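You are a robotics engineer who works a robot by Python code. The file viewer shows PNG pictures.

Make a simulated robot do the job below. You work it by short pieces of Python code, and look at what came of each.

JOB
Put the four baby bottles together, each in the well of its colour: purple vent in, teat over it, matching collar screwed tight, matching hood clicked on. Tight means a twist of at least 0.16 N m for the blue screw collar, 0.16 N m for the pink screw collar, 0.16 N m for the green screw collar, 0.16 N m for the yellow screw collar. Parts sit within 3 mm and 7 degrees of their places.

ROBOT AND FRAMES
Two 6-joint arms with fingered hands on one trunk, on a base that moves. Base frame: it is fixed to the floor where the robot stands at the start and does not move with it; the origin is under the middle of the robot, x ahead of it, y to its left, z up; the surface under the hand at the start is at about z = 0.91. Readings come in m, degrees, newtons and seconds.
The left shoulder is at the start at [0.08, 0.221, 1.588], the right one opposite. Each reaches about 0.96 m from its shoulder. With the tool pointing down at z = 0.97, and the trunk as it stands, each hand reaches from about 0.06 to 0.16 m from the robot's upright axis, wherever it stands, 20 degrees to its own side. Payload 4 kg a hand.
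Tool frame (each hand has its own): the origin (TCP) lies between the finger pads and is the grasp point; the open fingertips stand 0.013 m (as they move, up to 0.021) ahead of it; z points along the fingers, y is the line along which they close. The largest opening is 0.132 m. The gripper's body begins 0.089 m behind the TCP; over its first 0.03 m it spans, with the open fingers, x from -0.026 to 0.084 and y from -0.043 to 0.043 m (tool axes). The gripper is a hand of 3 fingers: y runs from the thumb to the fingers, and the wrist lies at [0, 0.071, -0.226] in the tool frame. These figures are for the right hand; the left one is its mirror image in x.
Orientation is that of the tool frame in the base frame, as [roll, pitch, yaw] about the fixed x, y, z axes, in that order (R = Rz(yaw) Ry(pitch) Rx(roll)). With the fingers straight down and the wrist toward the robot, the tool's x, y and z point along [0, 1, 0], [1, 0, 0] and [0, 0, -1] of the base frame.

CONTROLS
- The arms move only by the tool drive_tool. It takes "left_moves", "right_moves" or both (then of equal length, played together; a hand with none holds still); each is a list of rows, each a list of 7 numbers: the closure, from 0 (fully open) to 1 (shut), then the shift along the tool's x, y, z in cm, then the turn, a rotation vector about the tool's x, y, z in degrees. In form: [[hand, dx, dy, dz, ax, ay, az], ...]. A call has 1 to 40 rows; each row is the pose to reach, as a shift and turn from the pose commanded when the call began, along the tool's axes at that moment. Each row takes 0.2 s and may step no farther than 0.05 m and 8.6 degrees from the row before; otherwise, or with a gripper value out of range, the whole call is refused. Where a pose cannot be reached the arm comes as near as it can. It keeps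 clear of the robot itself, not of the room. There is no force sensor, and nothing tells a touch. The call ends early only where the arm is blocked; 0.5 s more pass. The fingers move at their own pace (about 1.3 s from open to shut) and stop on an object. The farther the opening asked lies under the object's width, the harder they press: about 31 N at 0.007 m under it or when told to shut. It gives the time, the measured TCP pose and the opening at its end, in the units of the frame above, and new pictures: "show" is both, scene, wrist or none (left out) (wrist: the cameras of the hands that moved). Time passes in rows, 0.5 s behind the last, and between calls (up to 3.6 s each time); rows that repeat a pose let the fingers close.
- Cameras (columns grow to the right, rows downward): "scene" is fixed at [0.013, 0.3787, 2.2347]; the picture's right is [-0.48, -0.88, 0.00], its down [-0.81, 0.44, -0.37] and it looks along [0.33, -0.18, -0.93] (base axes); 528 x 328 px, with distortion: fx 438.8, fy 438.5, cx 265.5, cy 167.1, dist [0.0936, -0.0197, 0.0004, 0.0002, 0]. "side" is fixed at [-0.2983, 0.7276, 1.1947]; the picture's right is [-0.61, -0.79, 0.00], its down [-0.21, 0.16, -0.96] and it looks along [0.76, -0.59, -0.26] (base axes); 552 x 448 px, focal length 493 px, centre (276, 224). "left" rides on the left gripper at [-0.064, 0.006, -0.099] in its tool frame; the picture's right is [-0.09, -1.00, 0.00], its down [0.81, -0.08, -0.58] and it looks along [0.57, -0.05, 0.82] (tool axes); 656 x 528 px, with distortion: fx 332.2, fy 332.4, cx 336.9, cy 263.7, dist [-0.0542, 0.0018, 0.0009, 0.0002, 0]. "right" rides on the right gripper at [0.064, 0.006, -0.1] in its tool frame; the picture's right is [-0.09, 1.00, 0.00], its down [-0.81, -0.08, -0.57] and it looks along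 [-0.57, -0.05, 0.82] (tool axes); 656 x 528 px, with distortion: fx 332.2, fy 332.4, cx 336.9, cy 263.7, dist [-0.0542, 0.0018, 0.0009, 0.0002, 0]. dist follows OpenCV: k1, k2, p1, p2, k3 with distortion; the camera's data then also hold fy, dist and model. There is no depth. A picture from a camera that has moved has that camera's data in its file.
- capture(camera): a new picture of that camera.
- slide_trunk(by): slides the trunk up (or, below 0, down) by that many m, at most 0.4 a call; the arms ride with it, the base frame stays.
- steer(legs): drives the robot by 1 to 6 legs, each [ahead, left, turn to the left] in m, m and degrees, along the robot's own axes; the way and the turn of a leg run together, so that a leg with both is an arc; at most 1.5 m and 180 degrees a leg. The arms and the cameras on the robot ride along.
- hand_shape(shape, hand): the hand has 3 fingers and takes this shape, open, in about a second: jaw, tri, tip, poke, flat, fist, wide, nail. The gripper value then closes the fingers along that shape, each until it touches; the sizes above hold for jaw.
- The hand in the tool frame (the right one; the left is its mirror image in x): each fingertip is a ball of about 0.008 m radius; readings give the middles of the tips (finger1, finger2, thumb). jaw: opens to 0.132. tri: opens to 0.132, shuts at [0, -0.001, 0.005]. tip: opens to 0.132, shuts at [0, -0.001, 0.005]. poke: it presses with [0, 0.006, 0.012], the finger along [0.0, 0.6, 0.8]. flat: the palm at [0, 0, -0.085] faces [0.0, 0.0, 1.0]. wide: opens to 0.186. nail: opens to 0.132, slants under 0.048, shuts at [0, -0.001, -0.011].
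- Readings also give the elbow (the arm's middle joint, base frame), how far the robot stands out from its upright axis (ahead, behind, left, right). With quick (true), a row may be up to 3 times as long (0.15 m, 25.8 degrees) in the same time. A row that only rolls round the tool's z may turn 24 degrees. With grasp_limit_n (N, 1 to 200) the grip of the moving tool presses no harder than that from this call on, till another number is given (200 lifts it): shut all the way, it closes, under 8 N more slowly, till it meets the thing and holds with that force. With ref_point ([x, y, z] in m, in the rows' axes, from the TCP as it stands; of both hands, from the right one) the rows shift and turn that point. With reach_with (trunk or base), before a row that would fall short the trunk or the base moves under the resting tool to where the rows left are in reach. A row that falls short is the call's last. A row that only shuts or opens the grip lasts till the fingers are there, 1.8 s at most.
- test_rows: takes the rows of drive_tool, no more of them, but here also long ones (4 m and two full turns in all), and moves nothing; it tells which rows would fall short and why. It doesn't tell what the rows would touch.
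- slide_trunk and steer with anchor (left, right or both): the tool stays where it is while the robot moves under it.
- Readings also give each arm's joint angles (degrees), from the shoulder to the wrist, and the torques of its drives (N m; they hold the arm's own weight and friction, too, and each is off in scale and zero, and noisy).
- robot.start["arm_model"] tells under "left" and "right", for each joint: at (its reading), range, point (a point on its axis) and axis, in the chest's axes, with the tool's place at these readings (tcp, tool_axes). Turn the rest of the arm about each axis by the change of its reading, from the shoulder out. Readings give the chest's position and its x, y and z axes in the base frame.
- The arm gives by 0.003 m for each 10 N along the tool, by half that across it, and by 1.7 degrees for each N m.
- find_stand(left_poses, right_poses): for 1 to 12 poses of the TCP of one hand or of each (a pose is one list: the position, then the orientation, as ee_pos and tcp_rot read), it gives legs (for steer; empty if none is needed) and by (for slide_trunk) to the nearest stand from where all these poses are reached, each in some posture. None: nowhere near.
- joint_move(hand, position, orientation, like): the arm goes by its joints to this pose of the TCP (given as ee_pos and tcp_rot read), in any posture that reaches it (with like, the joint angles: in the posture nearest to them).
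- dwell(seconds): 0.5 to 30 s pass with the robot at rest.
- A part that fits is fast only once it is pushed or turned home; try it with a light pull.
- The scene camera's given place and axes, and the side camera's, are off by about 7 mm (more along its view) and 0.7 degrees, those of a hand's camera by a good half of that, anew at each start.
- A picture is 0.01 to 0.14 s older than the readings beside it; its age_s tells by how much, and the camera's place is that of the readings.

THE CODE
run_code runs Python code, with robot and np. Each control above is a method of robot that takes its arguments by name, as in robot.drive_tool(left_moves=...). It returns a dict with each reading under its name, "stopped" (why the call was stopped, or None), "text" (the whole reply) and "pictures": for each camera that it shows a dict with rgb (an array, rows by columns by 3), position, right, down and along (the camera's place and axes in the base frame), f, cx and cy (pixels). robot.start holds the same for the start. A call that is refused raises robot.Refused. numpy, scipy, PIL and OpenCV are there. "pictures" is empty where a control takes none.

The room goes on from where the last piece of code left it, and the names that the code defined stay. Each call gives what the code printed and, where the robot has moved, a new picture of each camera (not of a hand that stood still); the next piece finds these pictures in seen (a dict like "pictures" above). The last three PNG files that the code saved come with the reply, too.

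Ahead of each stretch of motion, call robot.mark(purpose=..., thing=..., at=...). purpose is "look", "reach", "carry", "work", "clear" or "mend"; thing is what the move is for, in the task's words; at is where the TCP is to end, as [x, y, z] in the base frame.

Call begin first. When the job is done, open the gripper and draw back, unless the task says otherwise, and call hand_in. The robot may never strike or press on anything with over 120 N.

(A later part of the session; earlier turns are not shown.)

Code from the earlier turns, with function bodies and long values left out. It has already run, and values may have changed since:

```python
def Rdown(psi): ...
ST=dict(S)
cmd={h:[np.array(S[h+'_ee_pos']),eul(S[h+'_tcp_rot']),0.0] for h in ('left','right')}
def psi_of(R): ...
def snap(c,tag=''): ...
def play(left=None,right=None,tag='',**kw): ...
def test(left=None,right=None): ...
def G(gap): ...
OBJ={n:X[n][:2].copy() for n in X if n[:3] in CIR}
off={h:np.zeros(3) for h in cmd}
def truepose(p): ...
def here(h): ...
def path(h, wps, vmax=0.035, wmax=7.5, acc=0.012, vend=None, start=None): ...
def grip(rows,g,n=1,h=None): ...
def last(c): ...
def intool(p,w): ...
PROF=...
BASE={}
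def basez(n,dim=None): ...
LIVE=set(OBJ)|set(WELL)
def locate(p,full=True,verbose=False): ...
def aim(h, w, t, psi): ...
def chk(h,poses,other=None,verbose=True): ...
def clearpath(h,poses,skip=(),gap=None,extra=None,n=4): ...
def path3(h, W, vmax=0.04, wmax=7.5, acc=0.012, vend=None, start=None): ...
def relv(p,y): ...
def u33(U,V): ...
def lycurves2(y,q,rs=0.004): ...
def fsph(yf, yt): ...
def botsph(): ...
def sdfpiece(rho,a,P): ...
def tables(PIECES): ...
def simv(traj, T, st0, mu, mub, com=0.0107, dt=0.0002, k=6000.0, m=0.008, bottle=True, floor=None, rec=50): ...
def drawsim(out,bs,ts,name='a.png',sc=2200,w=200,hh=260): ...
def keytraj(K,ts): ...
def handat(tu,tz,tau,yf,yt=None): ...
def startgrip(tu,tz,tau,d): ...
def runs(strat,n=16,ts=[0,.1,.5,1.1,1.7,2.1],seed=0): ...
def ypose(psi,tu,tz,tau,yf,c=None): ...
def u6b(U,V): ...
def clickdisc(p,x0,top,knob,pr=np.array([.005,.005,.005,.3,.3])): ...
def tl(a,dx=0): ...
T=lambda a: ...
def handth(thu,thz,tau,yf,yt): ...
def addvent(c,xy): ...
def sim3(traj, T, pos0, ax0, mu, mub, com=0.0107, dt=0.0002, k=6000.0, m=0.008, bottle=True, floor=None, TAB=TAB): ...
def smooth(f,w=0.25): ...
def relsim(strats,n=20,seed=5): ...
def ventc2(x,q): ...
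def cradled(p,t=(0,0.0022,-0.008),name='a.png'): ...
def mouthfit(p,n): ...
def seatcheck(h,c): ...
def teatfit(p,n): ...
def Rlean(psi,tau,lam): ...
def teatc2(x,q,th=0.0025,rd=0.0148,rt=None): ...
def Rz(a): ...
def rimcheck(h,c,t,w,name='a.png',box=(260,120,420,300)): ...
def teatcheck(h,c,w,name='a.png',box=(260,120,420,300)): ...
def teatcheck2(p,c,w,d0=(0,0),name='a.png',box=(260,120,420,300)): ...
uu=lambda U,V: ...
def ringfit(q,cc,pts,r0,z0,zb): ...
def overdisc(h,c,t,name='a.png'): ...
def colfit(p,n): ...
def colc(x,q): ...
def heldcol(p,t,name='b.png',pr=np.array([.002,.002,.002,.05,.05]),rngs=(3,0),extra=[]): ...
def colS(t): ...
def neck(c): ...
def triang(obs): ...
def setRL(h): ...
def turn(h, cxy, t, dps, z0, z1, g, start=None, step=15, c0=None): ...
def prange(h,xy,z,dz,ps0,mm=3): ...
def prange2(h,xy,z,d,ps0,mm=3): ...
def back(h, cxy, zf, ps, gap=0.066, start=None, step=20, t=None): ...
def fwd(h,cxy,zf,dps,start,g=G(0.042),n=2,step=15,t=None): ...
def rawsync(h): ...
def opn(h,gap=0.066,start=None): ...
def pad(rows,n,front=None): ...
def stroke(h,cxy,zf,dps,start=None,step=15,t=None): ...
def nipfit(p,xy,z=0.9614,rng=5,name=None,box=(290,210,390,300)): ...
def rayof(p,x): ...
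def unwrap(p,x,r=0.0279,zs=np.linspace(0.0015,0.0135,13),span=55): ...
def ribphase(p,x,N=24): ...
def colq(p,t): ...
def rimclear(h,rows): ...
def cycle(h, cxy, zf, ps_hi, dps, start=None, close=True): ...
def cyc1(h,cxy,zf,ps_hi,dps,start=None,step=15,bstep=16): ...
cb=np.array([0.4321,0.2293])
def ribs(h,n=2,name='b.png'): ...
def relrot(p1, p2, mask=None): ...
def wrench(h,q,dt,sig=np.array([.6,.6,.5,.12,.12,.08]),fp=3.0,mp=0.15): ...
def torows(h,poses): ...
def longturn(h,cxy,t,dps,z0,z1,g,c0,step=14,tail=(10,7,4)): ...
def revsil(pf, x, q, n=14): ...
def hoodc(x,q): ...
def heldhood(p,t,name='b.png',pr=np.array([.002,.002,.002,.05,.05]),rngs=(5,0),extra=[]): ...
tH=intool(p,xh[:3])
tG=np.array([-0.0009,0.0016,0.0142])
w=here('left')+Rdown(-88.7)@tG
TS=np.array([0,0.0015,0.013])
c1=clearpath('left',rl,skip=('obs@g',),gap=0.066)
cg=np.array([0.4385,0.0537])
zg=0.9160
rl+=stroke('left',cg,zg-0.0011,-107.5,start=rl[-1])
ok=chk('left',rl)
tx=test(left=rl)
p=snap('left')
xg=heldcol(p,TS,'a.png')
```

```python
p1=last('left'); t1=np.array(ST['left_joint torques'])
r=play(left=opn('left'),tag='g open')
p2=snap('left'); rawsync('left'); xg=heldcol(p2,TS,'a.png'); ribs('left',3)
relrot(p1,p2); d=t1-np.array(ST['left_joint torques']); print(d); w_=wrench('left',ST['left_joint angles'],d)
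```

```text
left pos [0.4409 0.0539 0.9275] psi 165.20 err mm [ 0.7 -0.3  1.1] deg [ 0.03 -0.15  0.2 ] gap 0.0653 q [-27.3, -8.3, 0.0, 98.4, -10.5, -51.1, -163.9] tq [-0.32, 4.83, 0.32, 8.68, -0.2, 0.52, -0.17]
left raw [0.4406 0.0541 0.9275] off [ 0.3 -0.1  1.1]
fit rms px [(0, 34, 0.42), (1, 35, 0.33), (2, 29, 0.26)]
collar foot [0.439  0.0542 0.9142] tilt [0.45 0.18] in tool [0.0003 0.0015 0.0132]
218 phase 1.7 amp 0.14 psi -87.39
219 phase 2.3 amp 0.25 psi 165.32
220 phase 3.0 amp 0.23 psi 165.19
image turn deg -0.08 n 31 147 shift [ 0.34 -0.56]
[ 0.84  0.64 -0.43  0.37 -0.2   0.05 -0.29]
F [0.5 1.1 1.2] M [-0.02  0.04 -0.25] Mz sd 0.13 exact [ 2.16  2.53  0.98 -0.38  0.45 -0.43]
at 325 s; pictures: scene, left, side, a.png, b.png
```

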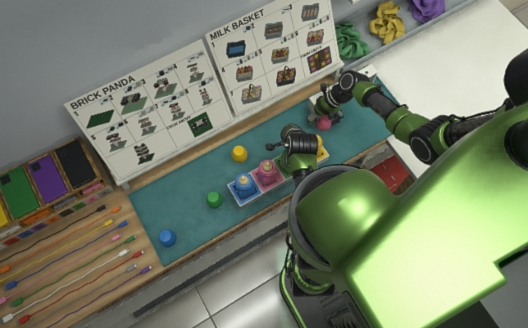

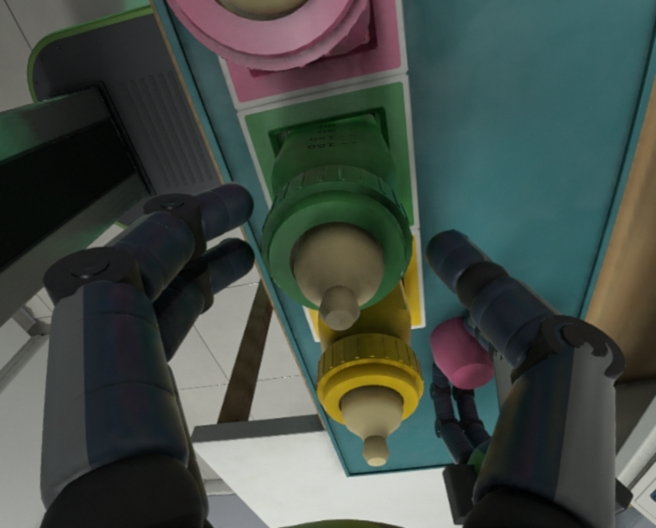

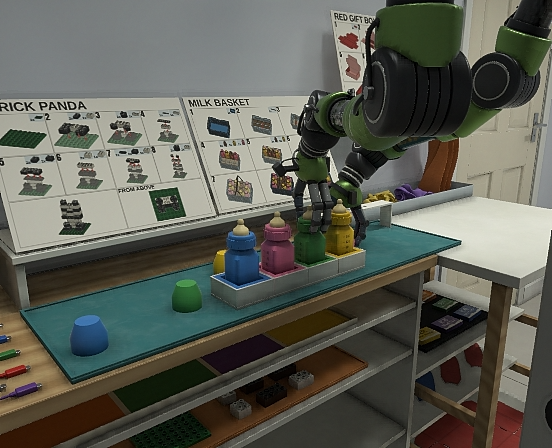

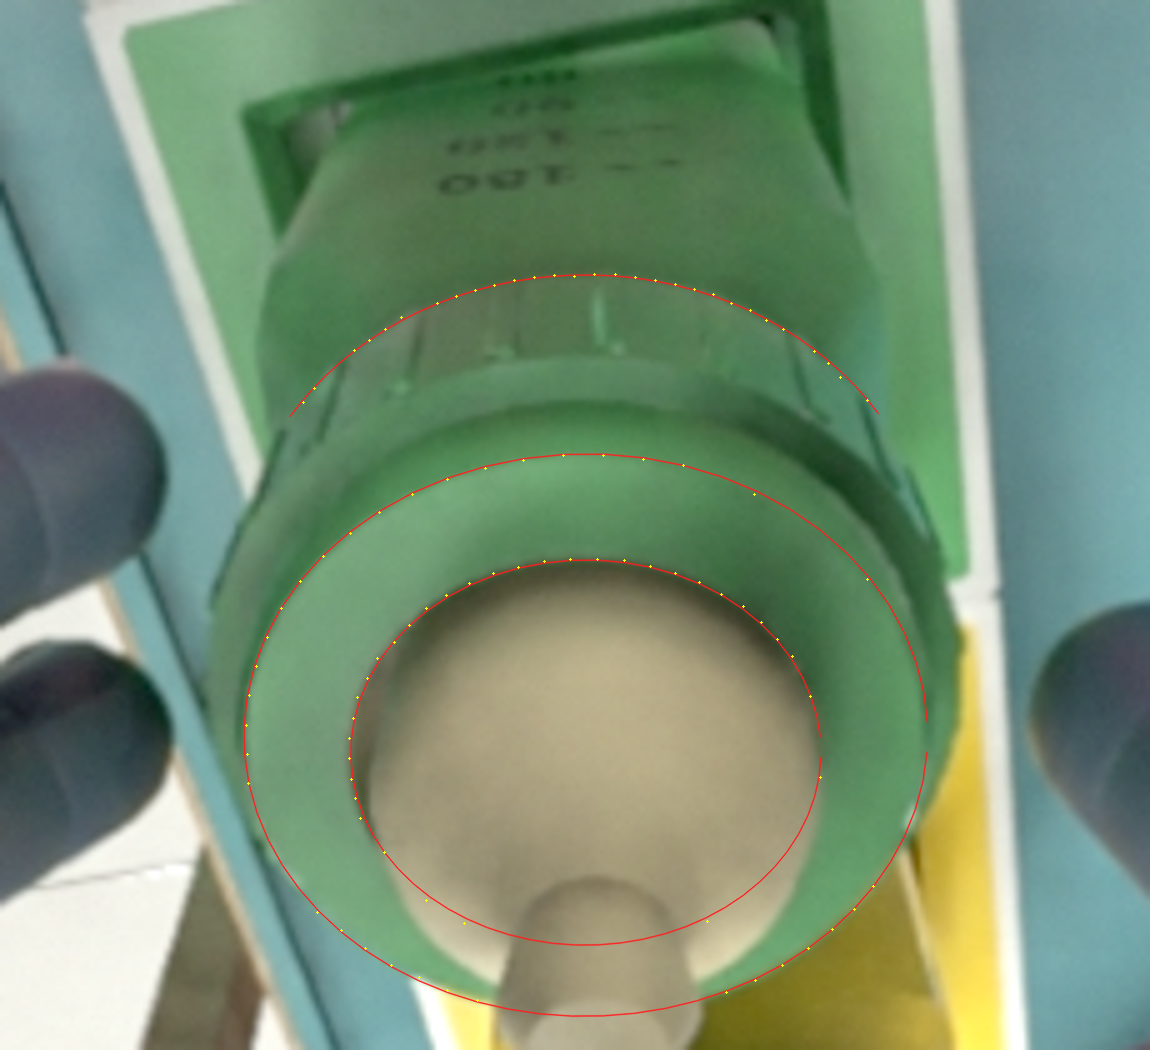

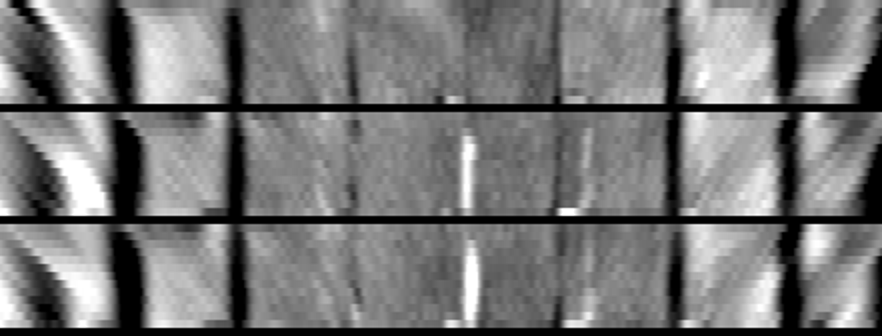

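```python
off['left']=np.array([0.0,-0.0007,0.0005]); cg=np.array([0.4387,0.0538]); zg=0.9141
rl=grip(back('left',cg,zg,-87.5,step=16),G(0.041))
robot.mark(purpose='work',thing='green screw collar',at=[float(v) for v in rl[-1][0]+off['left']])
r=play(left=rl,tag='g back',grasp_limit_n=12)
p=snap('left'); rawsync('left'); xg=heldcol(p,TS,None)
off['left']=np.array([0.0,-0.0007,0.0005]); w=here('left')+Rdown(-87.5)@TS
rl=longturn('left',cg,TS,-97,w[2],0.9133,G(0.041),w[:2]); assert 'every row' in test(left=rl)
r=play(left=rl,tag='g stroke6')
p=snap('left'); rawsync('left'); xg=heldcol(p,TS,'a.png',rngs=(7,0)); ribs('left',2)
```

```text
left pos [0.4379 0.0547 0.9261] psi -87.50 err mm [-0.7 -1.3 -0.5] deg [-0.07 -0.09  0.  ] gap 0.0488 q [-33.4, 7.8, 0.0, 80.6, -34.0, -110.7, -59.9] tq [0.22, 10.08, 0.04, 8.37, -0.66, -0.28, -0.14]
left raw [0.4383 0.0547 0.9268] off [-0.3 -1.3  0.2]
fit rms px [(0, 35, 0.49), (1, 40, 0.43), (2, 29, 0.25)]
collar foot [0.4392 0.0529 0.9145] tilt [-0.25  0.72] in tool [0.0009 0.0019 0.0123]
left pos [0.4402 0.0527 0.9265] psi 175.90 err mm [ 0.  -1.7  0.7] deg [ 0.03 -0.11  0.4 ] gap 0.0483 q [-29.7, -7.4, 0.0, 97.4, -20.3, -54.7, -147.9] tq [2.11, 4.3, -0.13, 8.77, -1.59, 0.23, -0.96]
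left raw [0.4401 0.0517 0.9263] off [-0.1 -2.7  0.5]
fit rms px [(0, 27, 0.47), (1, 13, 0.78), (2, 21, 0.53)]
collar foot [0.4395 0.0465 0.9065] tilt [-5.56  0.46] in tool [0.0054 0.0002 0.0197]
221 phase -0.0 amp 0.18 psi -87.50
222 phase 2.5 amp 0.14 psi 175.93
at 330 s; pictures: scene, left, side, a.png, b.png
```

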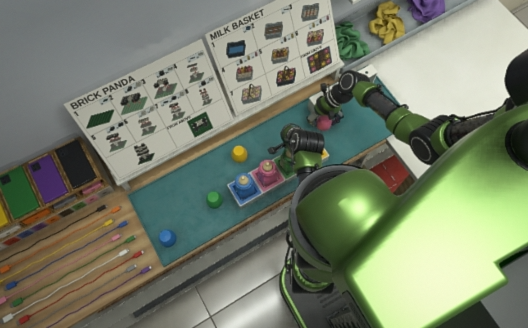

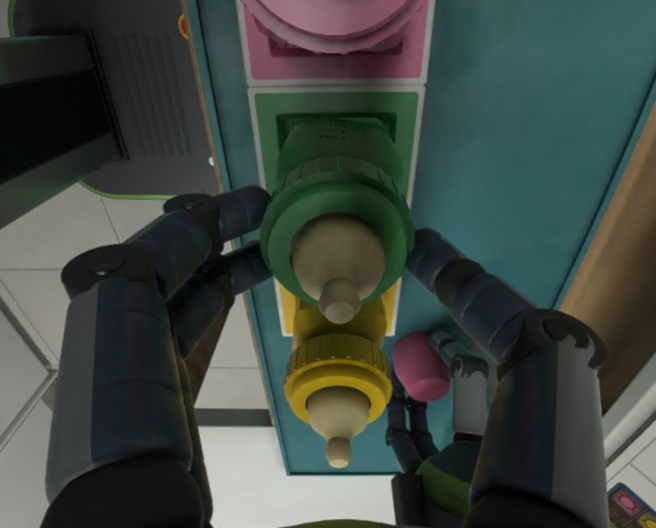

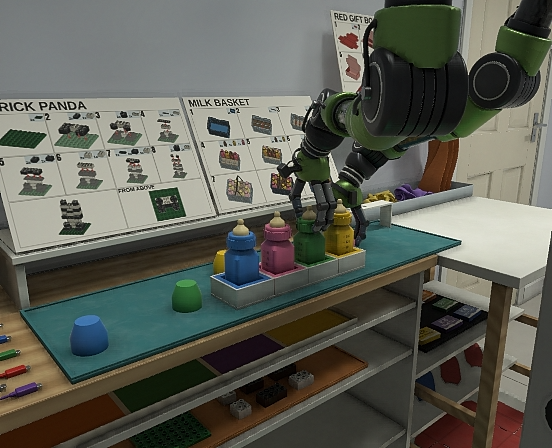

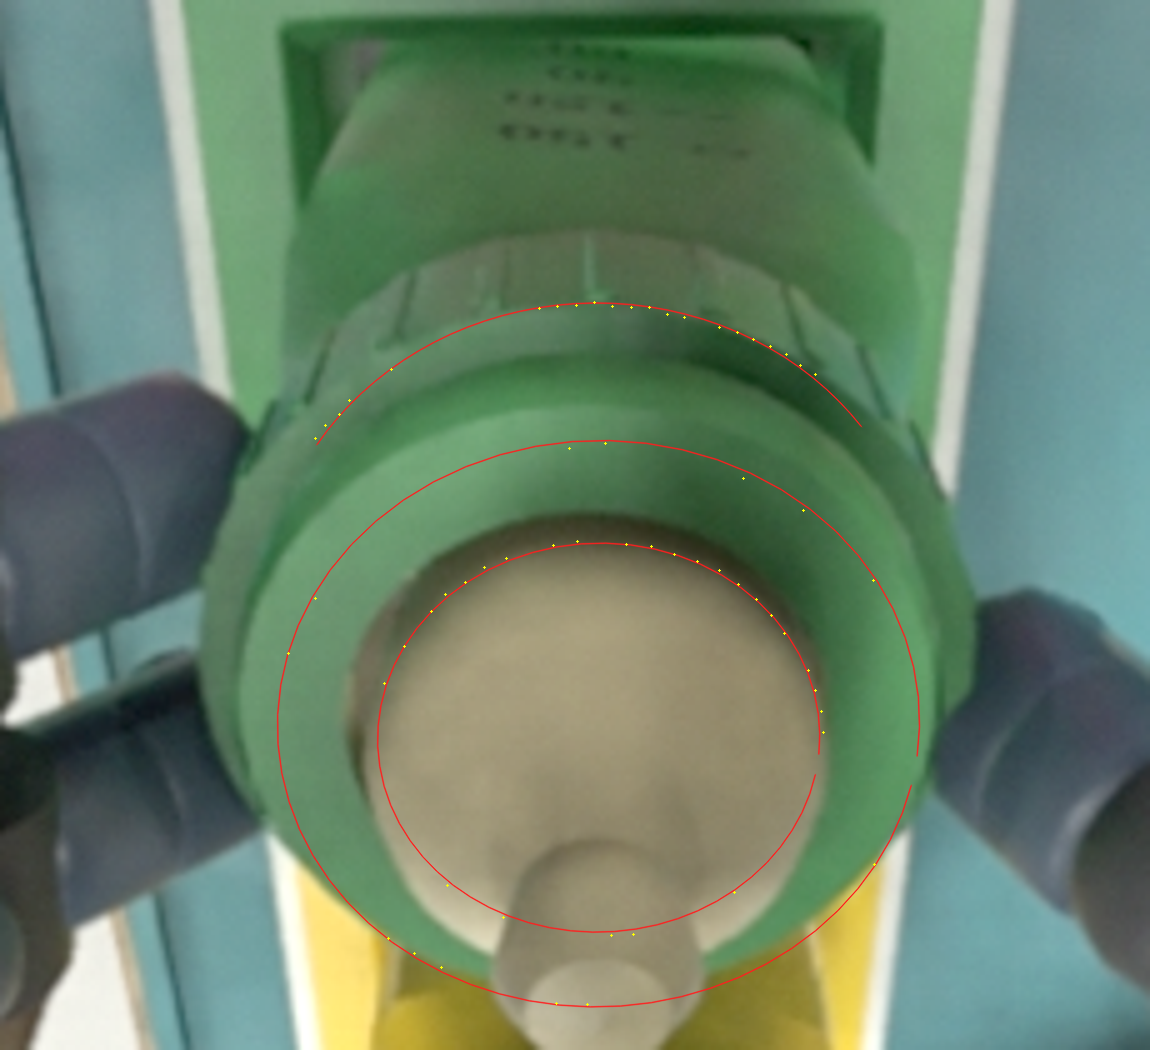

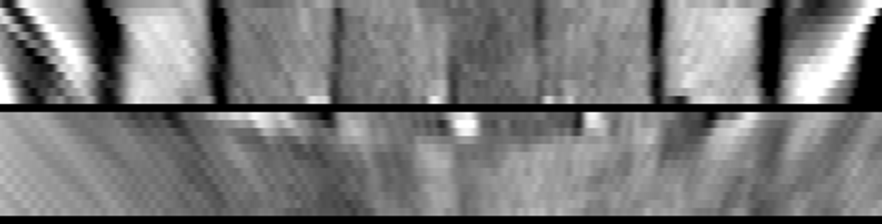

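```python
p1=last('left'); t1=np.array(ST['left_joint torques']); xg=heldcol(p1,TS+[-0.003,0,-0.0005],'b.png',rngs=(5,0)); print(ribphase(p1,xg)[:3])
robot.mark(purpose='clear',thing='green screw collar',at=[float(v) for v in here('left')])
r=play(left=opn('left'),tag='g open2')
p2=snap('left'); rawsync('left'); o,R=truepose(p2); xg=heldcol(p2,R.T@(np.r_[cg,0.9132]-o),'a.png',rngs=(5,0)); print(ribphase(p2,xg)[:3])
relrot(p1,p2); d=t1-np.array(ST['left_joint torques']); print(d); w_=wrench('left',ST['left_joint angles'],d)
```

```text
fit rms px [(0, 36, 0.62), (1, 33, 0.47), (2, 29, 0.31)]
collar foot [0.4386 0.0548 0.9139] tilt [-0.37  0.23] in tool [-0.0029  0.0017  0.0125]
(np.float64(4.38922789458867), np.float64(0.20297546499927807), np.float64(175.92583406869272))
left pos [0.4409 0.054  0.9255] psi 175.60 err mm [ 0.7 -0.4 -0.3] deg [ 0.24 -0.03  0.1 ] gap 0.0661 q [-29.6, -7.5, 0.0, 97.3, -20.1, -54.5, -148.3] tq [-0.34, 5.75, 0.04, 8.7, -0.36, 0.43, -0.14]
left raw [0.4402 0.0535 0.9255] off [-0.  -0.8 -0.3]
fit rms px [(0, 34, 0.54), (1, 43, 0.43), (2, 28, 0.26)]
collar foot [0.4389 0.0539 0.914 ] tilt [0.59 0.33] in tool [-0.0001  0.0012  0.0116]
(np.float64(5.247500795279381), np.float64(0.2348023175267077), np.float64(175.63531388465307))
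image turn deg -0.16 n 36 102 shift [1.45 4.73]
[ 2.45 -1.45 -0.17  0.07 -1.23 -0.2  -0.82]
F [1.4 5.5 0.2] M [-0.03 -0.04 -0.42] Mz sd 0.12 exact [ 0.27  8.57  1.35 -0.74 -0.25 -0.66]
at 331 s; pictures: scene, left, side, b.png, a.png
```

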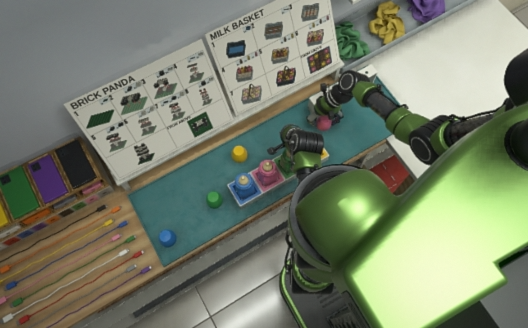

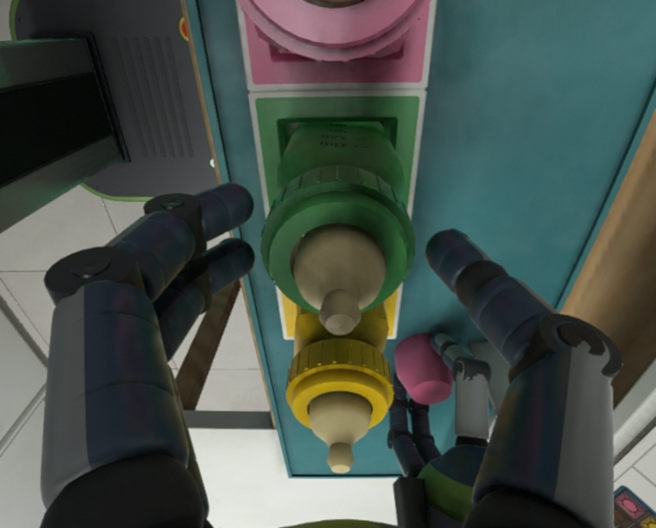

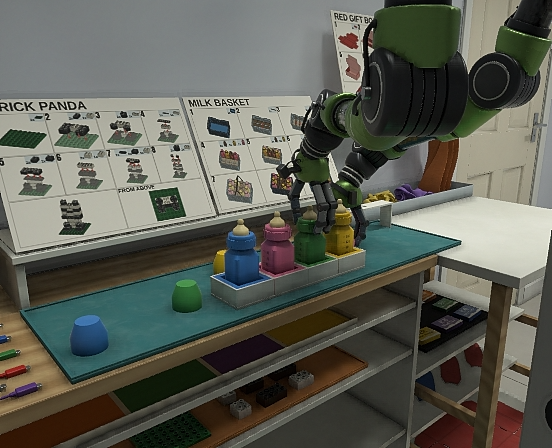

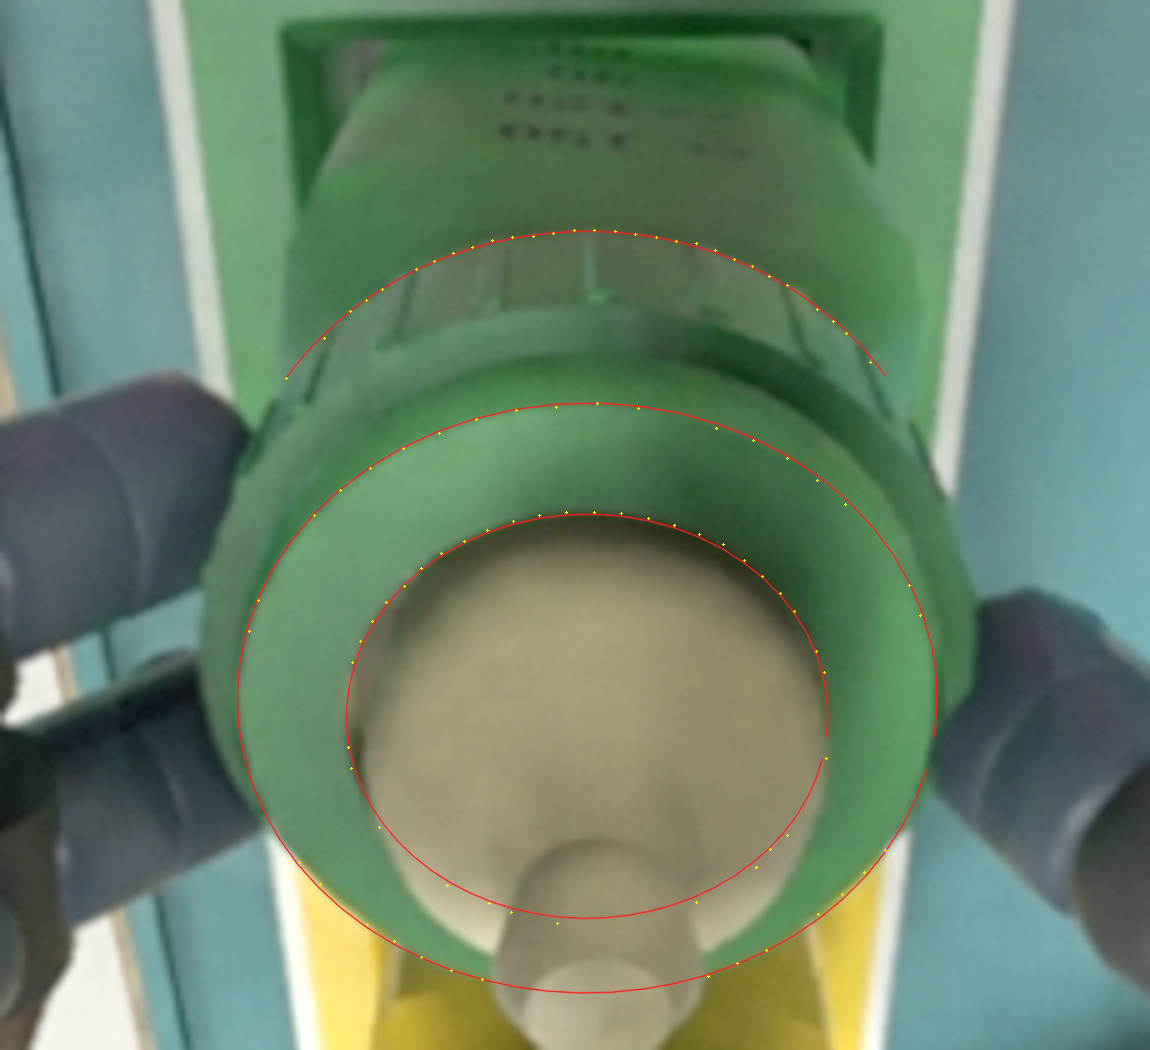

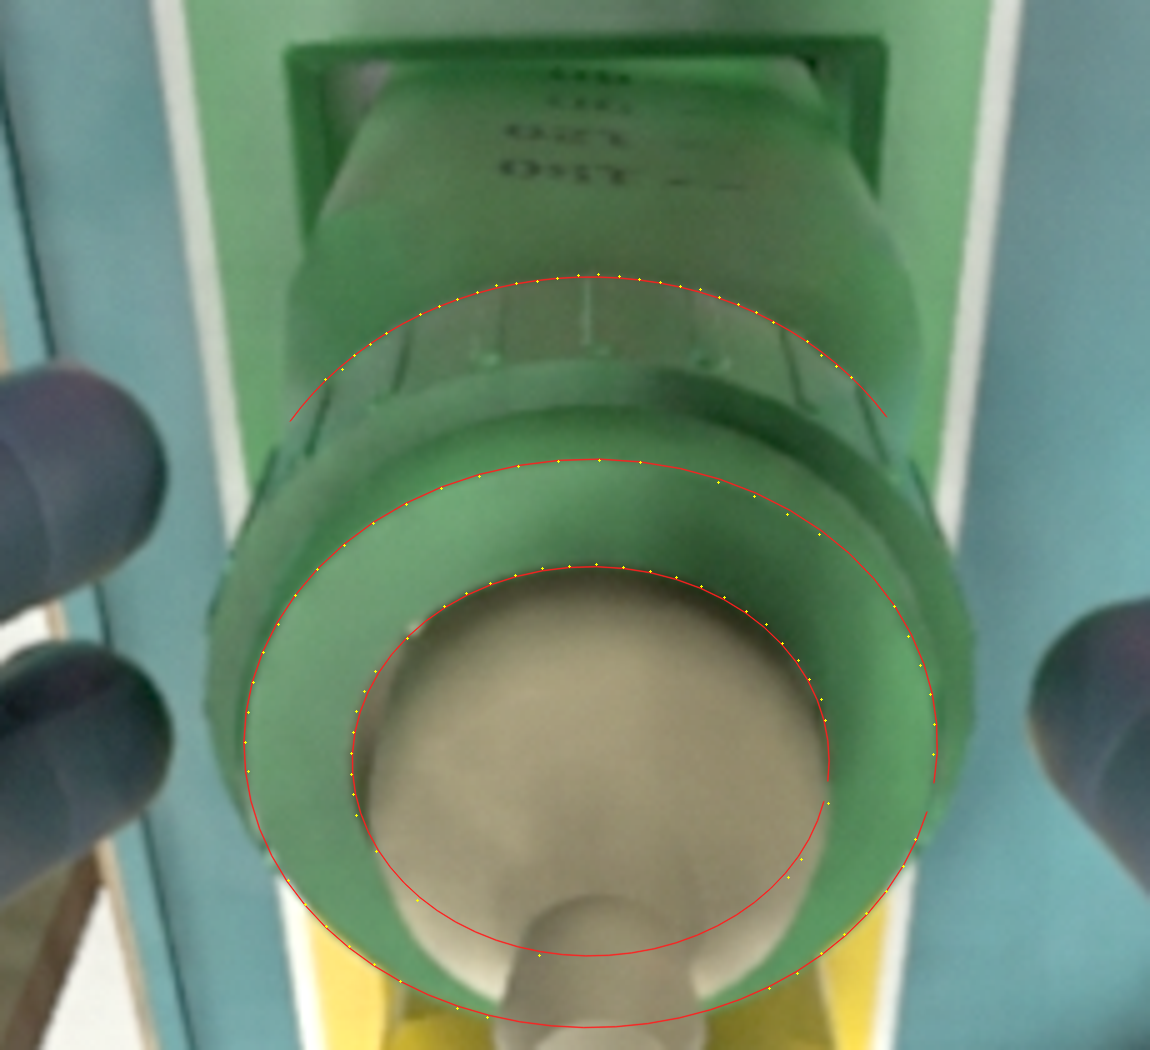

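```python
def firm(h,cxy,zf,dps=-8,lim=18):
    s=cmd[h]; rows=[(s[0],s[1],G(0.040))]; w=s[0]+off[h]+Rdown(psi_of(s[1]))@TS
    rows+=turn(h,w[:2],TS,dps,w[2],w[2],G(0.040),start=rows[-1],step=3)
    tx=test(**{h:rows}); assert 'every row' in tx,tx
    return play(**{h:rows},tag='firm',grasp_limit_n=lim)
p0_=last('left'); t0_=np.array(ST['left_joint torques'])
robot.mark(purpose='work',thing='green screw collar',at=[float(v) for v in here('left')])
r=firm('left',cg,0.914)
p1=snap('left'); rawsync('left'); xg=heldcol(p1,np.array([-0.0005,0.0015,0.012]),'a.png',rngs=(5,0)); print(ribphase(p1,xg)[:3])
d=np.array(ST['left_joint torques'])-t0_; print(d); w_=wrench('left',ST['left_joint angles'],d)
```

```text
left pos [0.4402 0.0528 0.9257] psi 168.90 err mm [ 0.  -1.4 -0.1] deg [0.19 0.13 1.4 ] gap 0.0476 q [-28.1, -7.9, 0.0, 97.8, -13.9, -52.1, -158.3] tq [0.27, 6.12, -0.02, 9.37, -0.71, 0.56, -1.01]
left raw [0.44   0.0527 0.9253] off [-0.1 -1.5 -0.5]
fit rms px [(0, 38, 0.48), (1, 36, 0.41), (2, 31, 0.36)]
collar foot [0.4387 0.0537 0.9148] tilt [ 0.51 -0.3 ] in tool [-0.0008  0.0015  0.0105]
(np.float64(-3.8233667425387936), np.float64(0.1861334786710184), np.float64(168.85651891282504))
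[ 0.61  0.37 -0.06  0.67 -0.35  0.13 -0.87]
F [0.2 2.  2.1] M [-0.04  0.04 -0.91] Mz sd 0.12 exact [ 1.44  4.23  2.26 -0.58  0.38 -1.15]
at 333 s; pictures: scene, left, side, a.png
```

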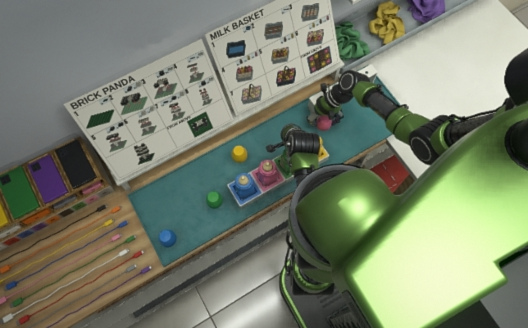

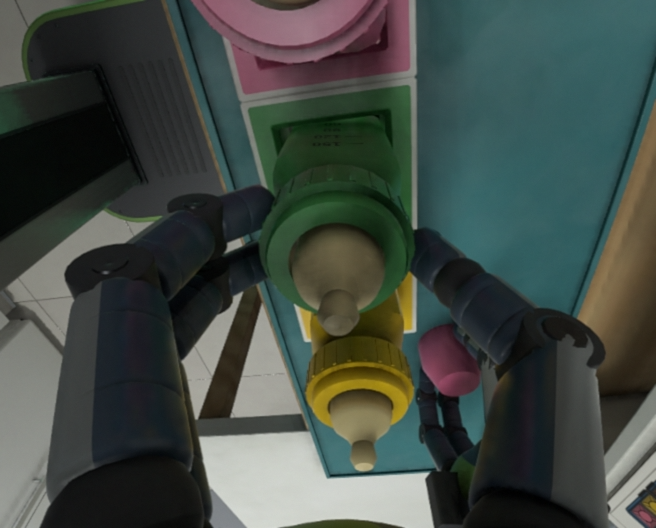

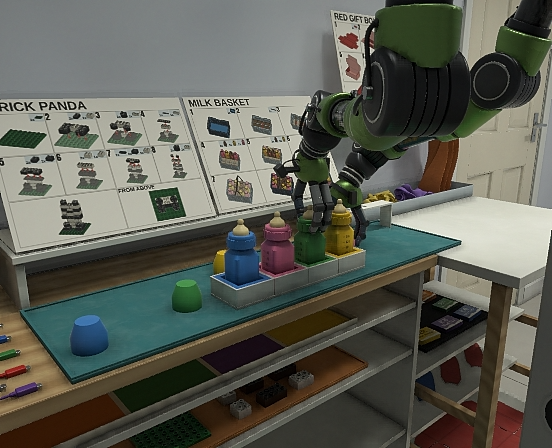

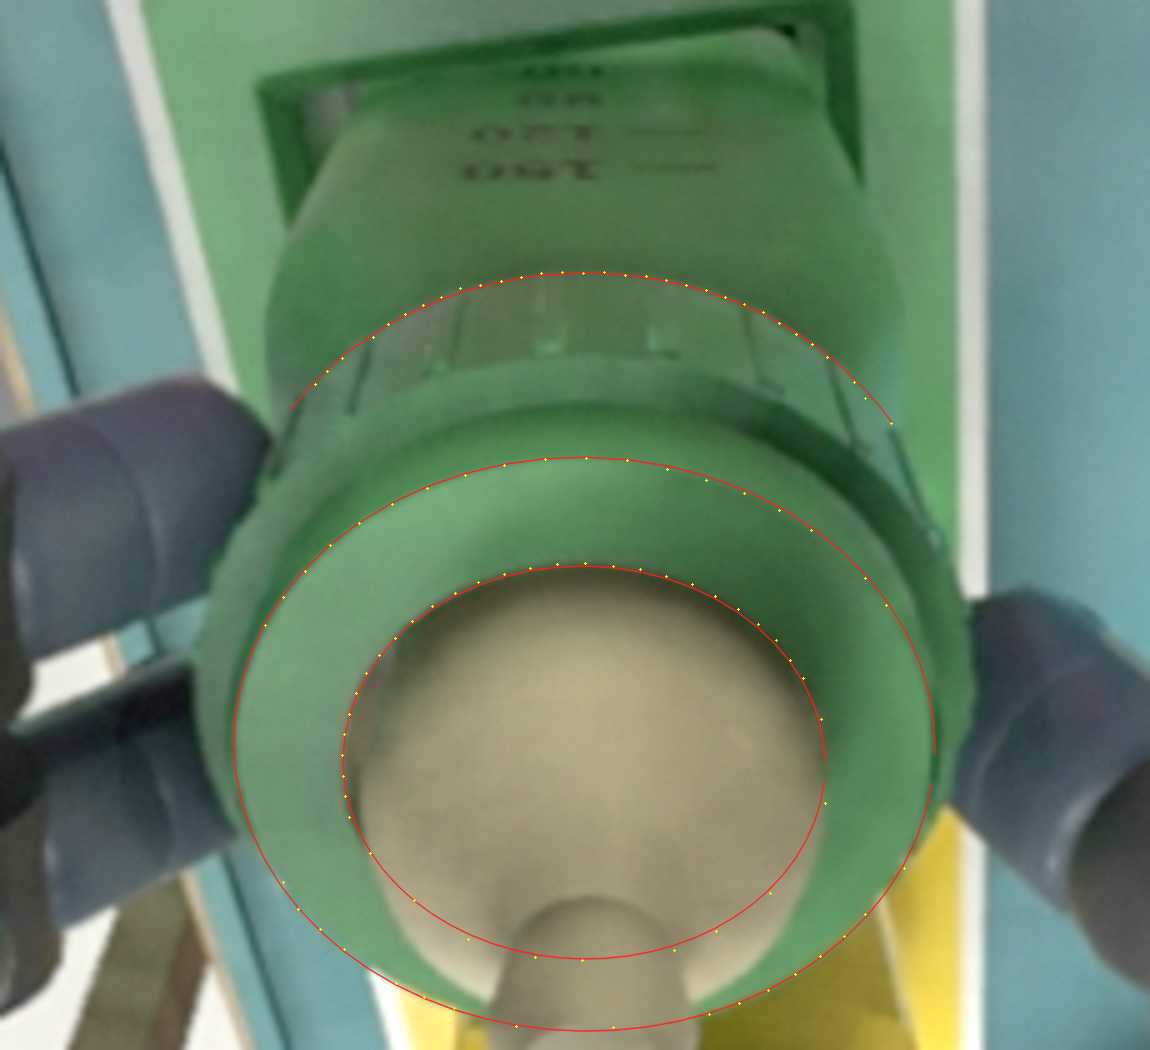

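```python
OBJ['asm@g']=np.array([0.4388,0.0539]); BASE['asm@g']=('as',); LIVE.add('asm@g'); LIVE.discard('teat@g')
for n in ('obs@g','obs@p','obs@y','obs@b'): print(n,basez(n),PROF['obs'])
off['left']=np.array([-0.0003,-0.0008,0.0004]); a=here('left'); psB=-150
gb=aim('left',np.r_[OBJ['asm@b'],0.9138],TS,psB)
o1=opn('left')
rl=o1+path('left',[(np.r_[a[:2],1.003],-185,0.066,0.028,0.03),(np.r_[gb[:2],1.003],psB,0.066,0.028,0.04),(gb+[0,0,0.03],psB,0.066,0,0.02),(gb,psB,0.066,0,0.010)],start=o1[-1])
sv=cmd['left']; cmd['left']=list(o1[-1]); clearpath('left',rl); cmd['left']=sv
def hoodS(t): return np.array([np.r_[t+np.array([(r-0.003)*np.cos(a),(r-0.003)*np.sin(a),-z]),0.003] for a in np.linspace(0,2*np.pi,17)[:-1] for z,r in ((0.003,0.028),(0.02,0.0275),(0.041,0.019))])
off['right']=np.array([-0.004,-0.002,0.002]); ar=here('right'); wt=np.array([0.47,-0.075,1.01])
rr=[tuple(cmd['right'])]*6+path3('right',[(ar+[-0.005,0,0.13],Rdown(-105),None,0.05,0.026),(wt,Rdown(-108),None,0,0.03)],vmax=0.03)
print(len(rl),len(rr)); n=max(len(rl),len(rr)); rl=pad(rl,n); rr=pad(rr,n)
clearpath('right',rr,extra=hoodS(tH),gap=0.049); chk('left',rl,rr); chk('right',rr,rl); print(test(left=rl,right=rr))
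```

```text
obs@g 0.814873072875512 [(0, 0.031), (0.078, 0.031), (0.092, 0.022), (0.108, 0.0215)]
obs@p 0.814873072875512 [(0, 0.031), (0.078, 0.031), (0.092, 0.022), (0.108, 0.0215)]
obs@y 0.814873072875512 [(0, 0.031), (0.078, 0.031), (0.092, 0.022), (0.108, 0.0215)]
obs@b 0.814873072875512 [(0, 0.031), (0.078, 0.031), (0.092, 0.022), (0.108, 0.0215)]
clear mm [('asm@b', 5.4), ('asm@g', 5.6), ('obs@g', 11.9), ('obs@b', 12.1)]
16 16
clear mm [('mat', 0.3), ('rack', 18.1), ('asm@y', 34.2), ('wells', 41.5)]
left 16 rows; joint margin 11 at 0 arm gap 0.098 q end [  -4.  -13.    0.  102.  -26.  -58. -138.]
right 16 rows; joint margin 33 at 15 arm gap 0.098 q end [-13.   1.   0. 103.  34. -82. 122.]
every row is in reach
left fingertips at the last pose, as now bent (base frame): [[0.4, 0.224, 0.921], [0.412, 0.203, 0.921], [0.461, 0.246, 0.923]]
right fingertips at the last pose, as now bent (base frame): [[0.471, -0.11, 1.005], [0.449, -0.102, 1.005], [0.48, -0.045, 1.006]]
at 333 s; pictures: scene, side
```

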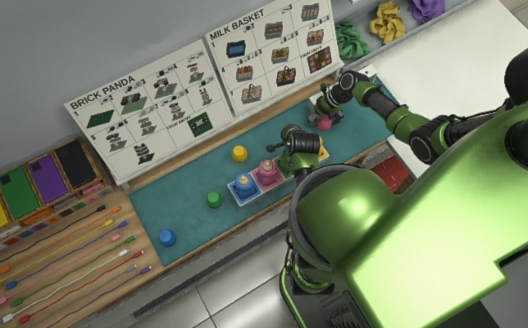

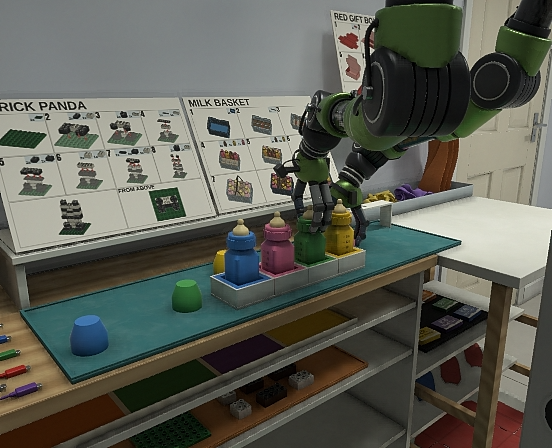

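```python
robot.mark(purpose='reach',thing='blue screw collar',at=[float(v) for v in gb])
r=play(left=rl,right=rr,tag='to asm b, lift hood_p')
p=snap('right'); locate(p,False); xh=heldhood(p,tH,'b.png'); tH=intool(p,xh[:3])
p0_=snap('left'); t0_=np.array(ST['left_joint torques']); rawsync('left'); o,R=truepose(p0_); xb=heldcol(p0_,R.T@(np.r_[OBJ['asm@b'],0.9138]-o),'a.png',rngs=(5,0)); print(ribphase(p0_,xb)[:3])
```

```text
left pos [0.4333 0.2304 0.9268] psi -150.10 err mm [-0.7 -0.5  0.4] deg [ 0.02 -0.04 -0.1 ] gap 0.065 q [-5.2, -13.5, 0.0, 103.0, -26.3, -57.6, -136.9] tq [-0.83, 2.94, 0.29, 9.0, -0.44, 0.38, -0.18]
right pos [ 0.4697 -0.0756  1.0092] psi -108.00 err mm [-4.3 -2.6  1.2] deg [-0.16  0.16  0.1 ] gap 0.0488 q [-12.1, -0.8, 0.0, 104.6, 34.0, -82.5, 122.0] tq [-0.68, 9.94, 0.84, 8.13, 0.5, 0.47, 0.03]
pic 225 PC [0.3 0.  0.3] [ 0.06 -0.07  0.18] used ['asm@b', 'asm@p', 'hood_g', 'hood_y'] dropped []
right true [ 0.4698 -0.0755  1.0104] off mm [-4.2 -2.5  2.4] rot [-0.03 -0.04  0.32]
fit rms px [(0, 53, 0.21), (1, 35, 0.39)]
hood foot [ 0.47   -0.0769  0.9916] tilt [ 0.43 -0.83] in tool [0.0006 0.0013 0.0188]
left raw [0.4335 0.23   0.927 ] off [-0.5 -0.8  0.6]
fit rms px [(0, 32, 0.27), (1, 39, 0.35), (2, 32, 0.42)]
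collar foot [0.4322 0.2289 0.9134] tilt [-0.05  0.55] in tool [0.0003 0.0017 0.0135]
(np.float64(-1.8760945616195939), np.float64(0.21520816447009325), np.float64(-150.0100684277074))
at 338 s; pictures: scene, right, left, side, b.png, a.png
```

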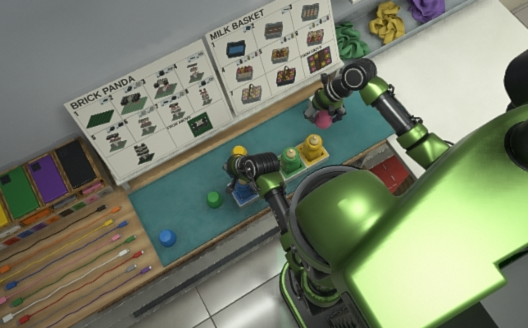

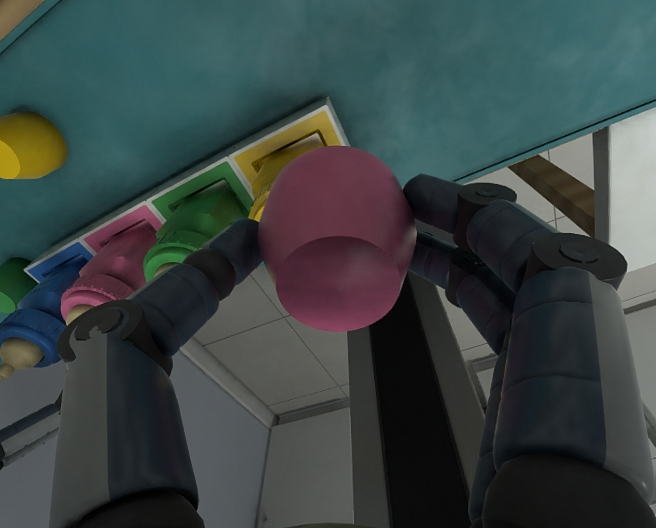

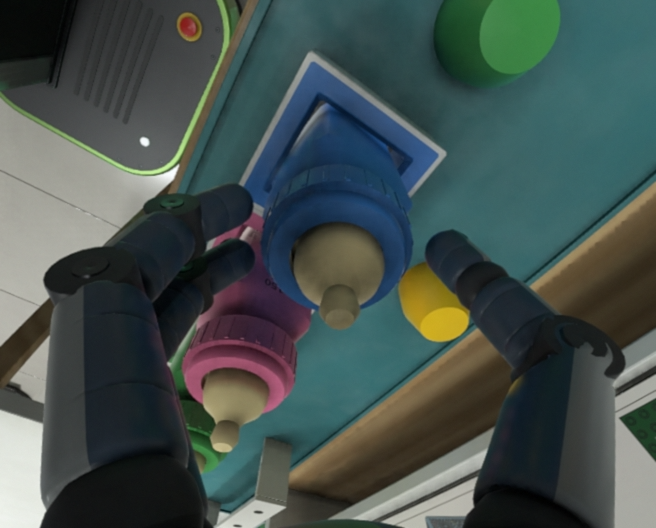

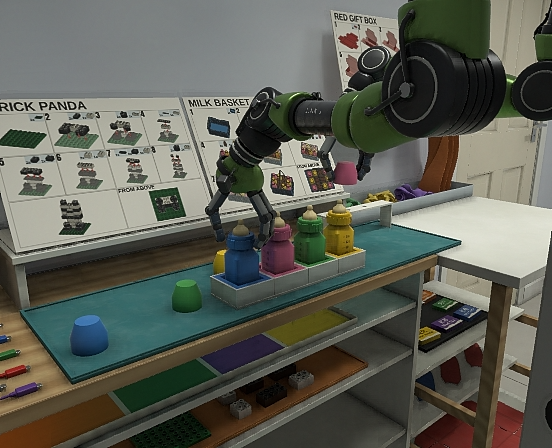

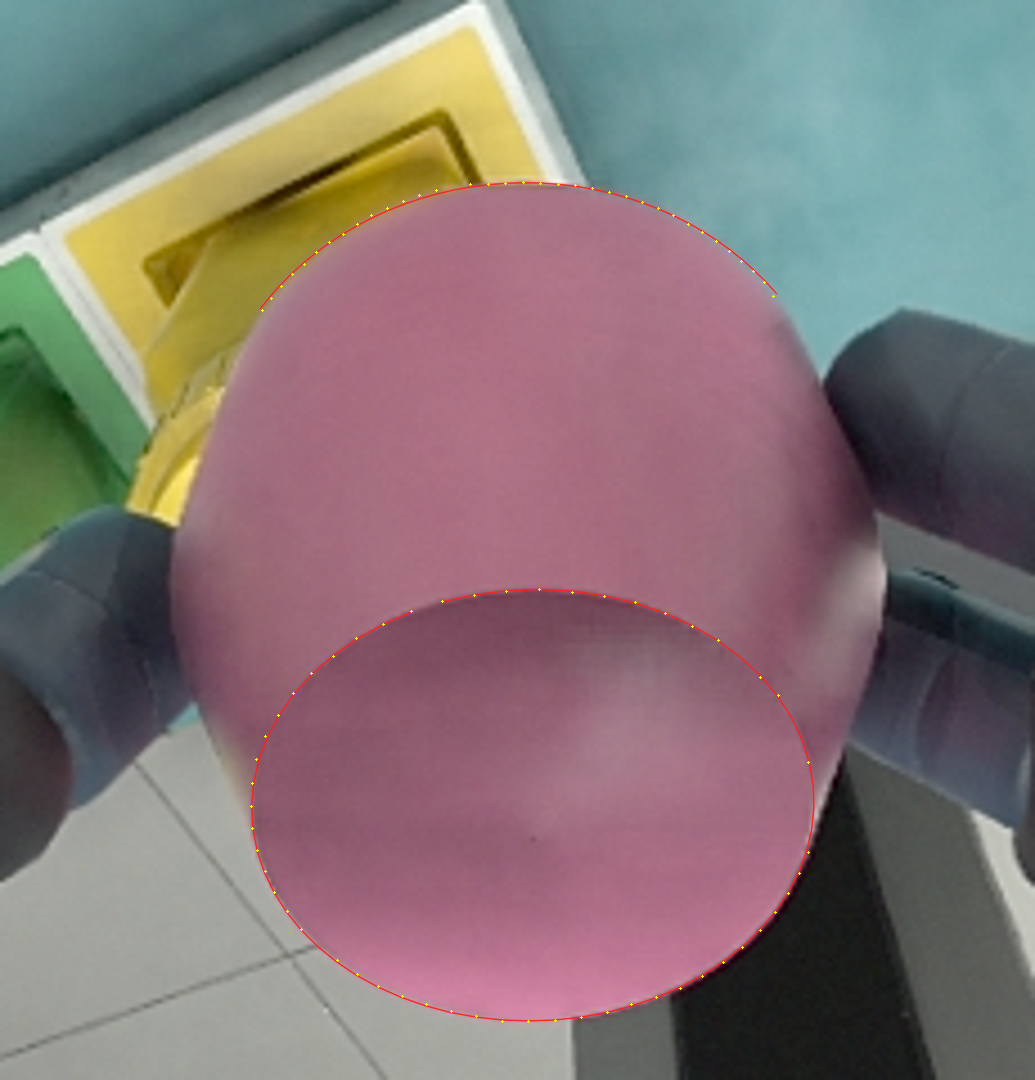

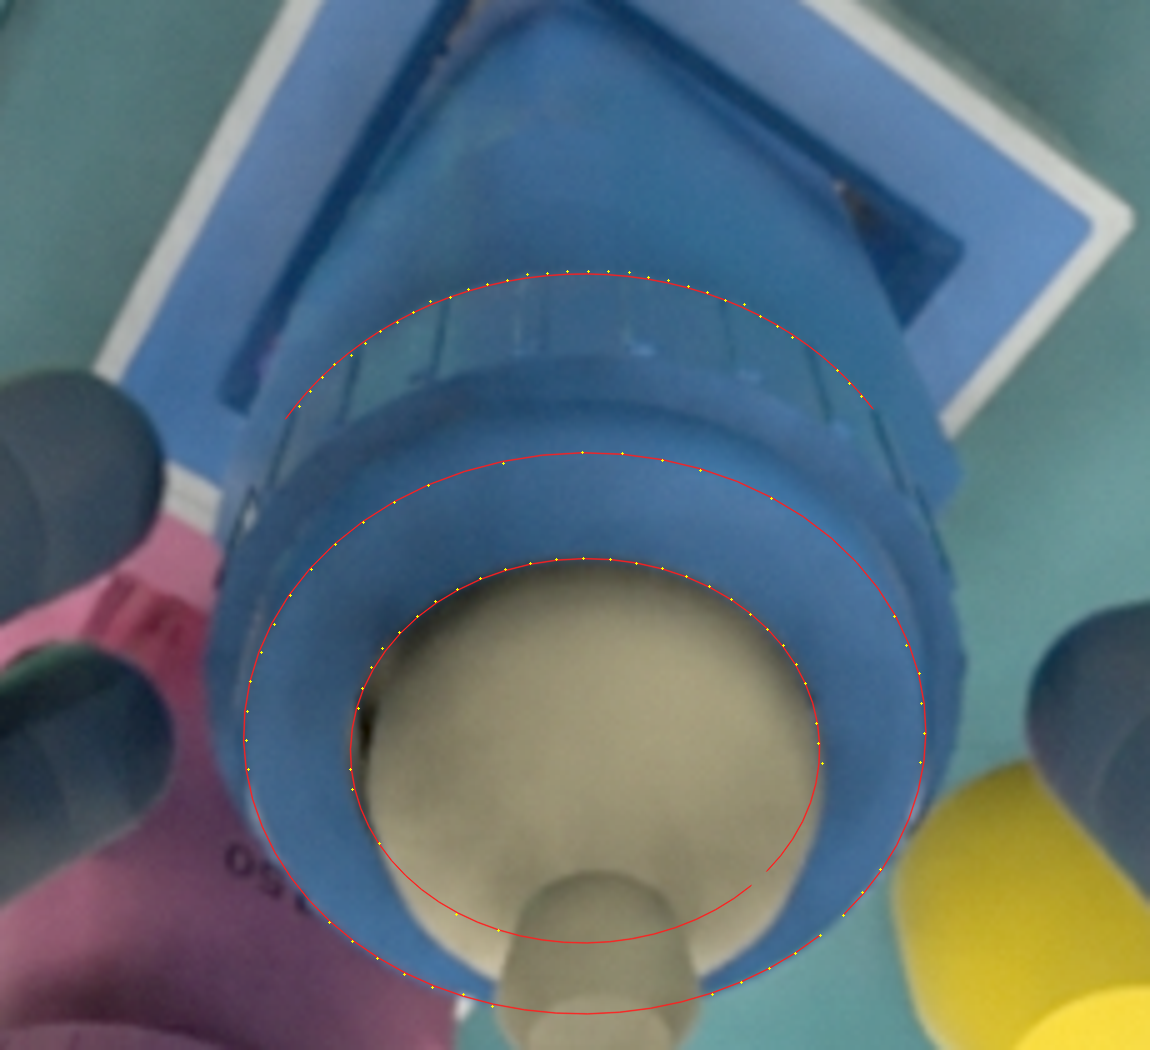

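```python
robot.mark(purpose='work',thing='blue screw collar',at=[float(v) for v in here('left')])
r=firm('left',cb,0.9136,dps=-8,lim=17)
p1=snap('left'); rawsync('left'); xb=heldcol(p1,TS,'a.png',rngs=(5,0)); print(ribphase(p1,xb)[:3])
d=np.array(ST['left_joint torques'])-t0_; print(d); w_=wrench('left',ST['left_joint angles'],d)
```

```text
left pos [0.4348 0.2296 0.9265] psi -156.70 err mm [ 0.7 -1.1  0.1] deg [-0.05  0.04  1.3 ] gap 0.0484 q [-3.9, -14.1, 0.0, 103.6, -21.3, -54.4, -145.8] tq [-0.62, 2.12, 0.19, 9.22, -0.34, 0.31, -0.82]
left raw [0.4342 0.2296 0.9268] off [ 0.1 -1.   0.4]
fit rms px [(0, 31, 0.3), (1, 32, 0.3), (2, 29, 0.42)]
collar foot [0.4325 0.2297 0.9138] tilt [0.09 0.65] in tool [-0.0007  0.0016  0.0129]
(np.float64(3.9176714598123876), np.float64(0.18128994225934156), np.float64(-156.68754953076464))
[ 0.21 -0.82 -0.1   0.22  0.1  -0.07 -0.64]
F [-1.9  0.1  1.4] M [-0.07  0.02 -0.76] Mz sd 0.12 exact [-2.26  3.59  2.04 -0.94  0.01 -1.08]
at 340 s; pictures: scene, left, side, a.png
```

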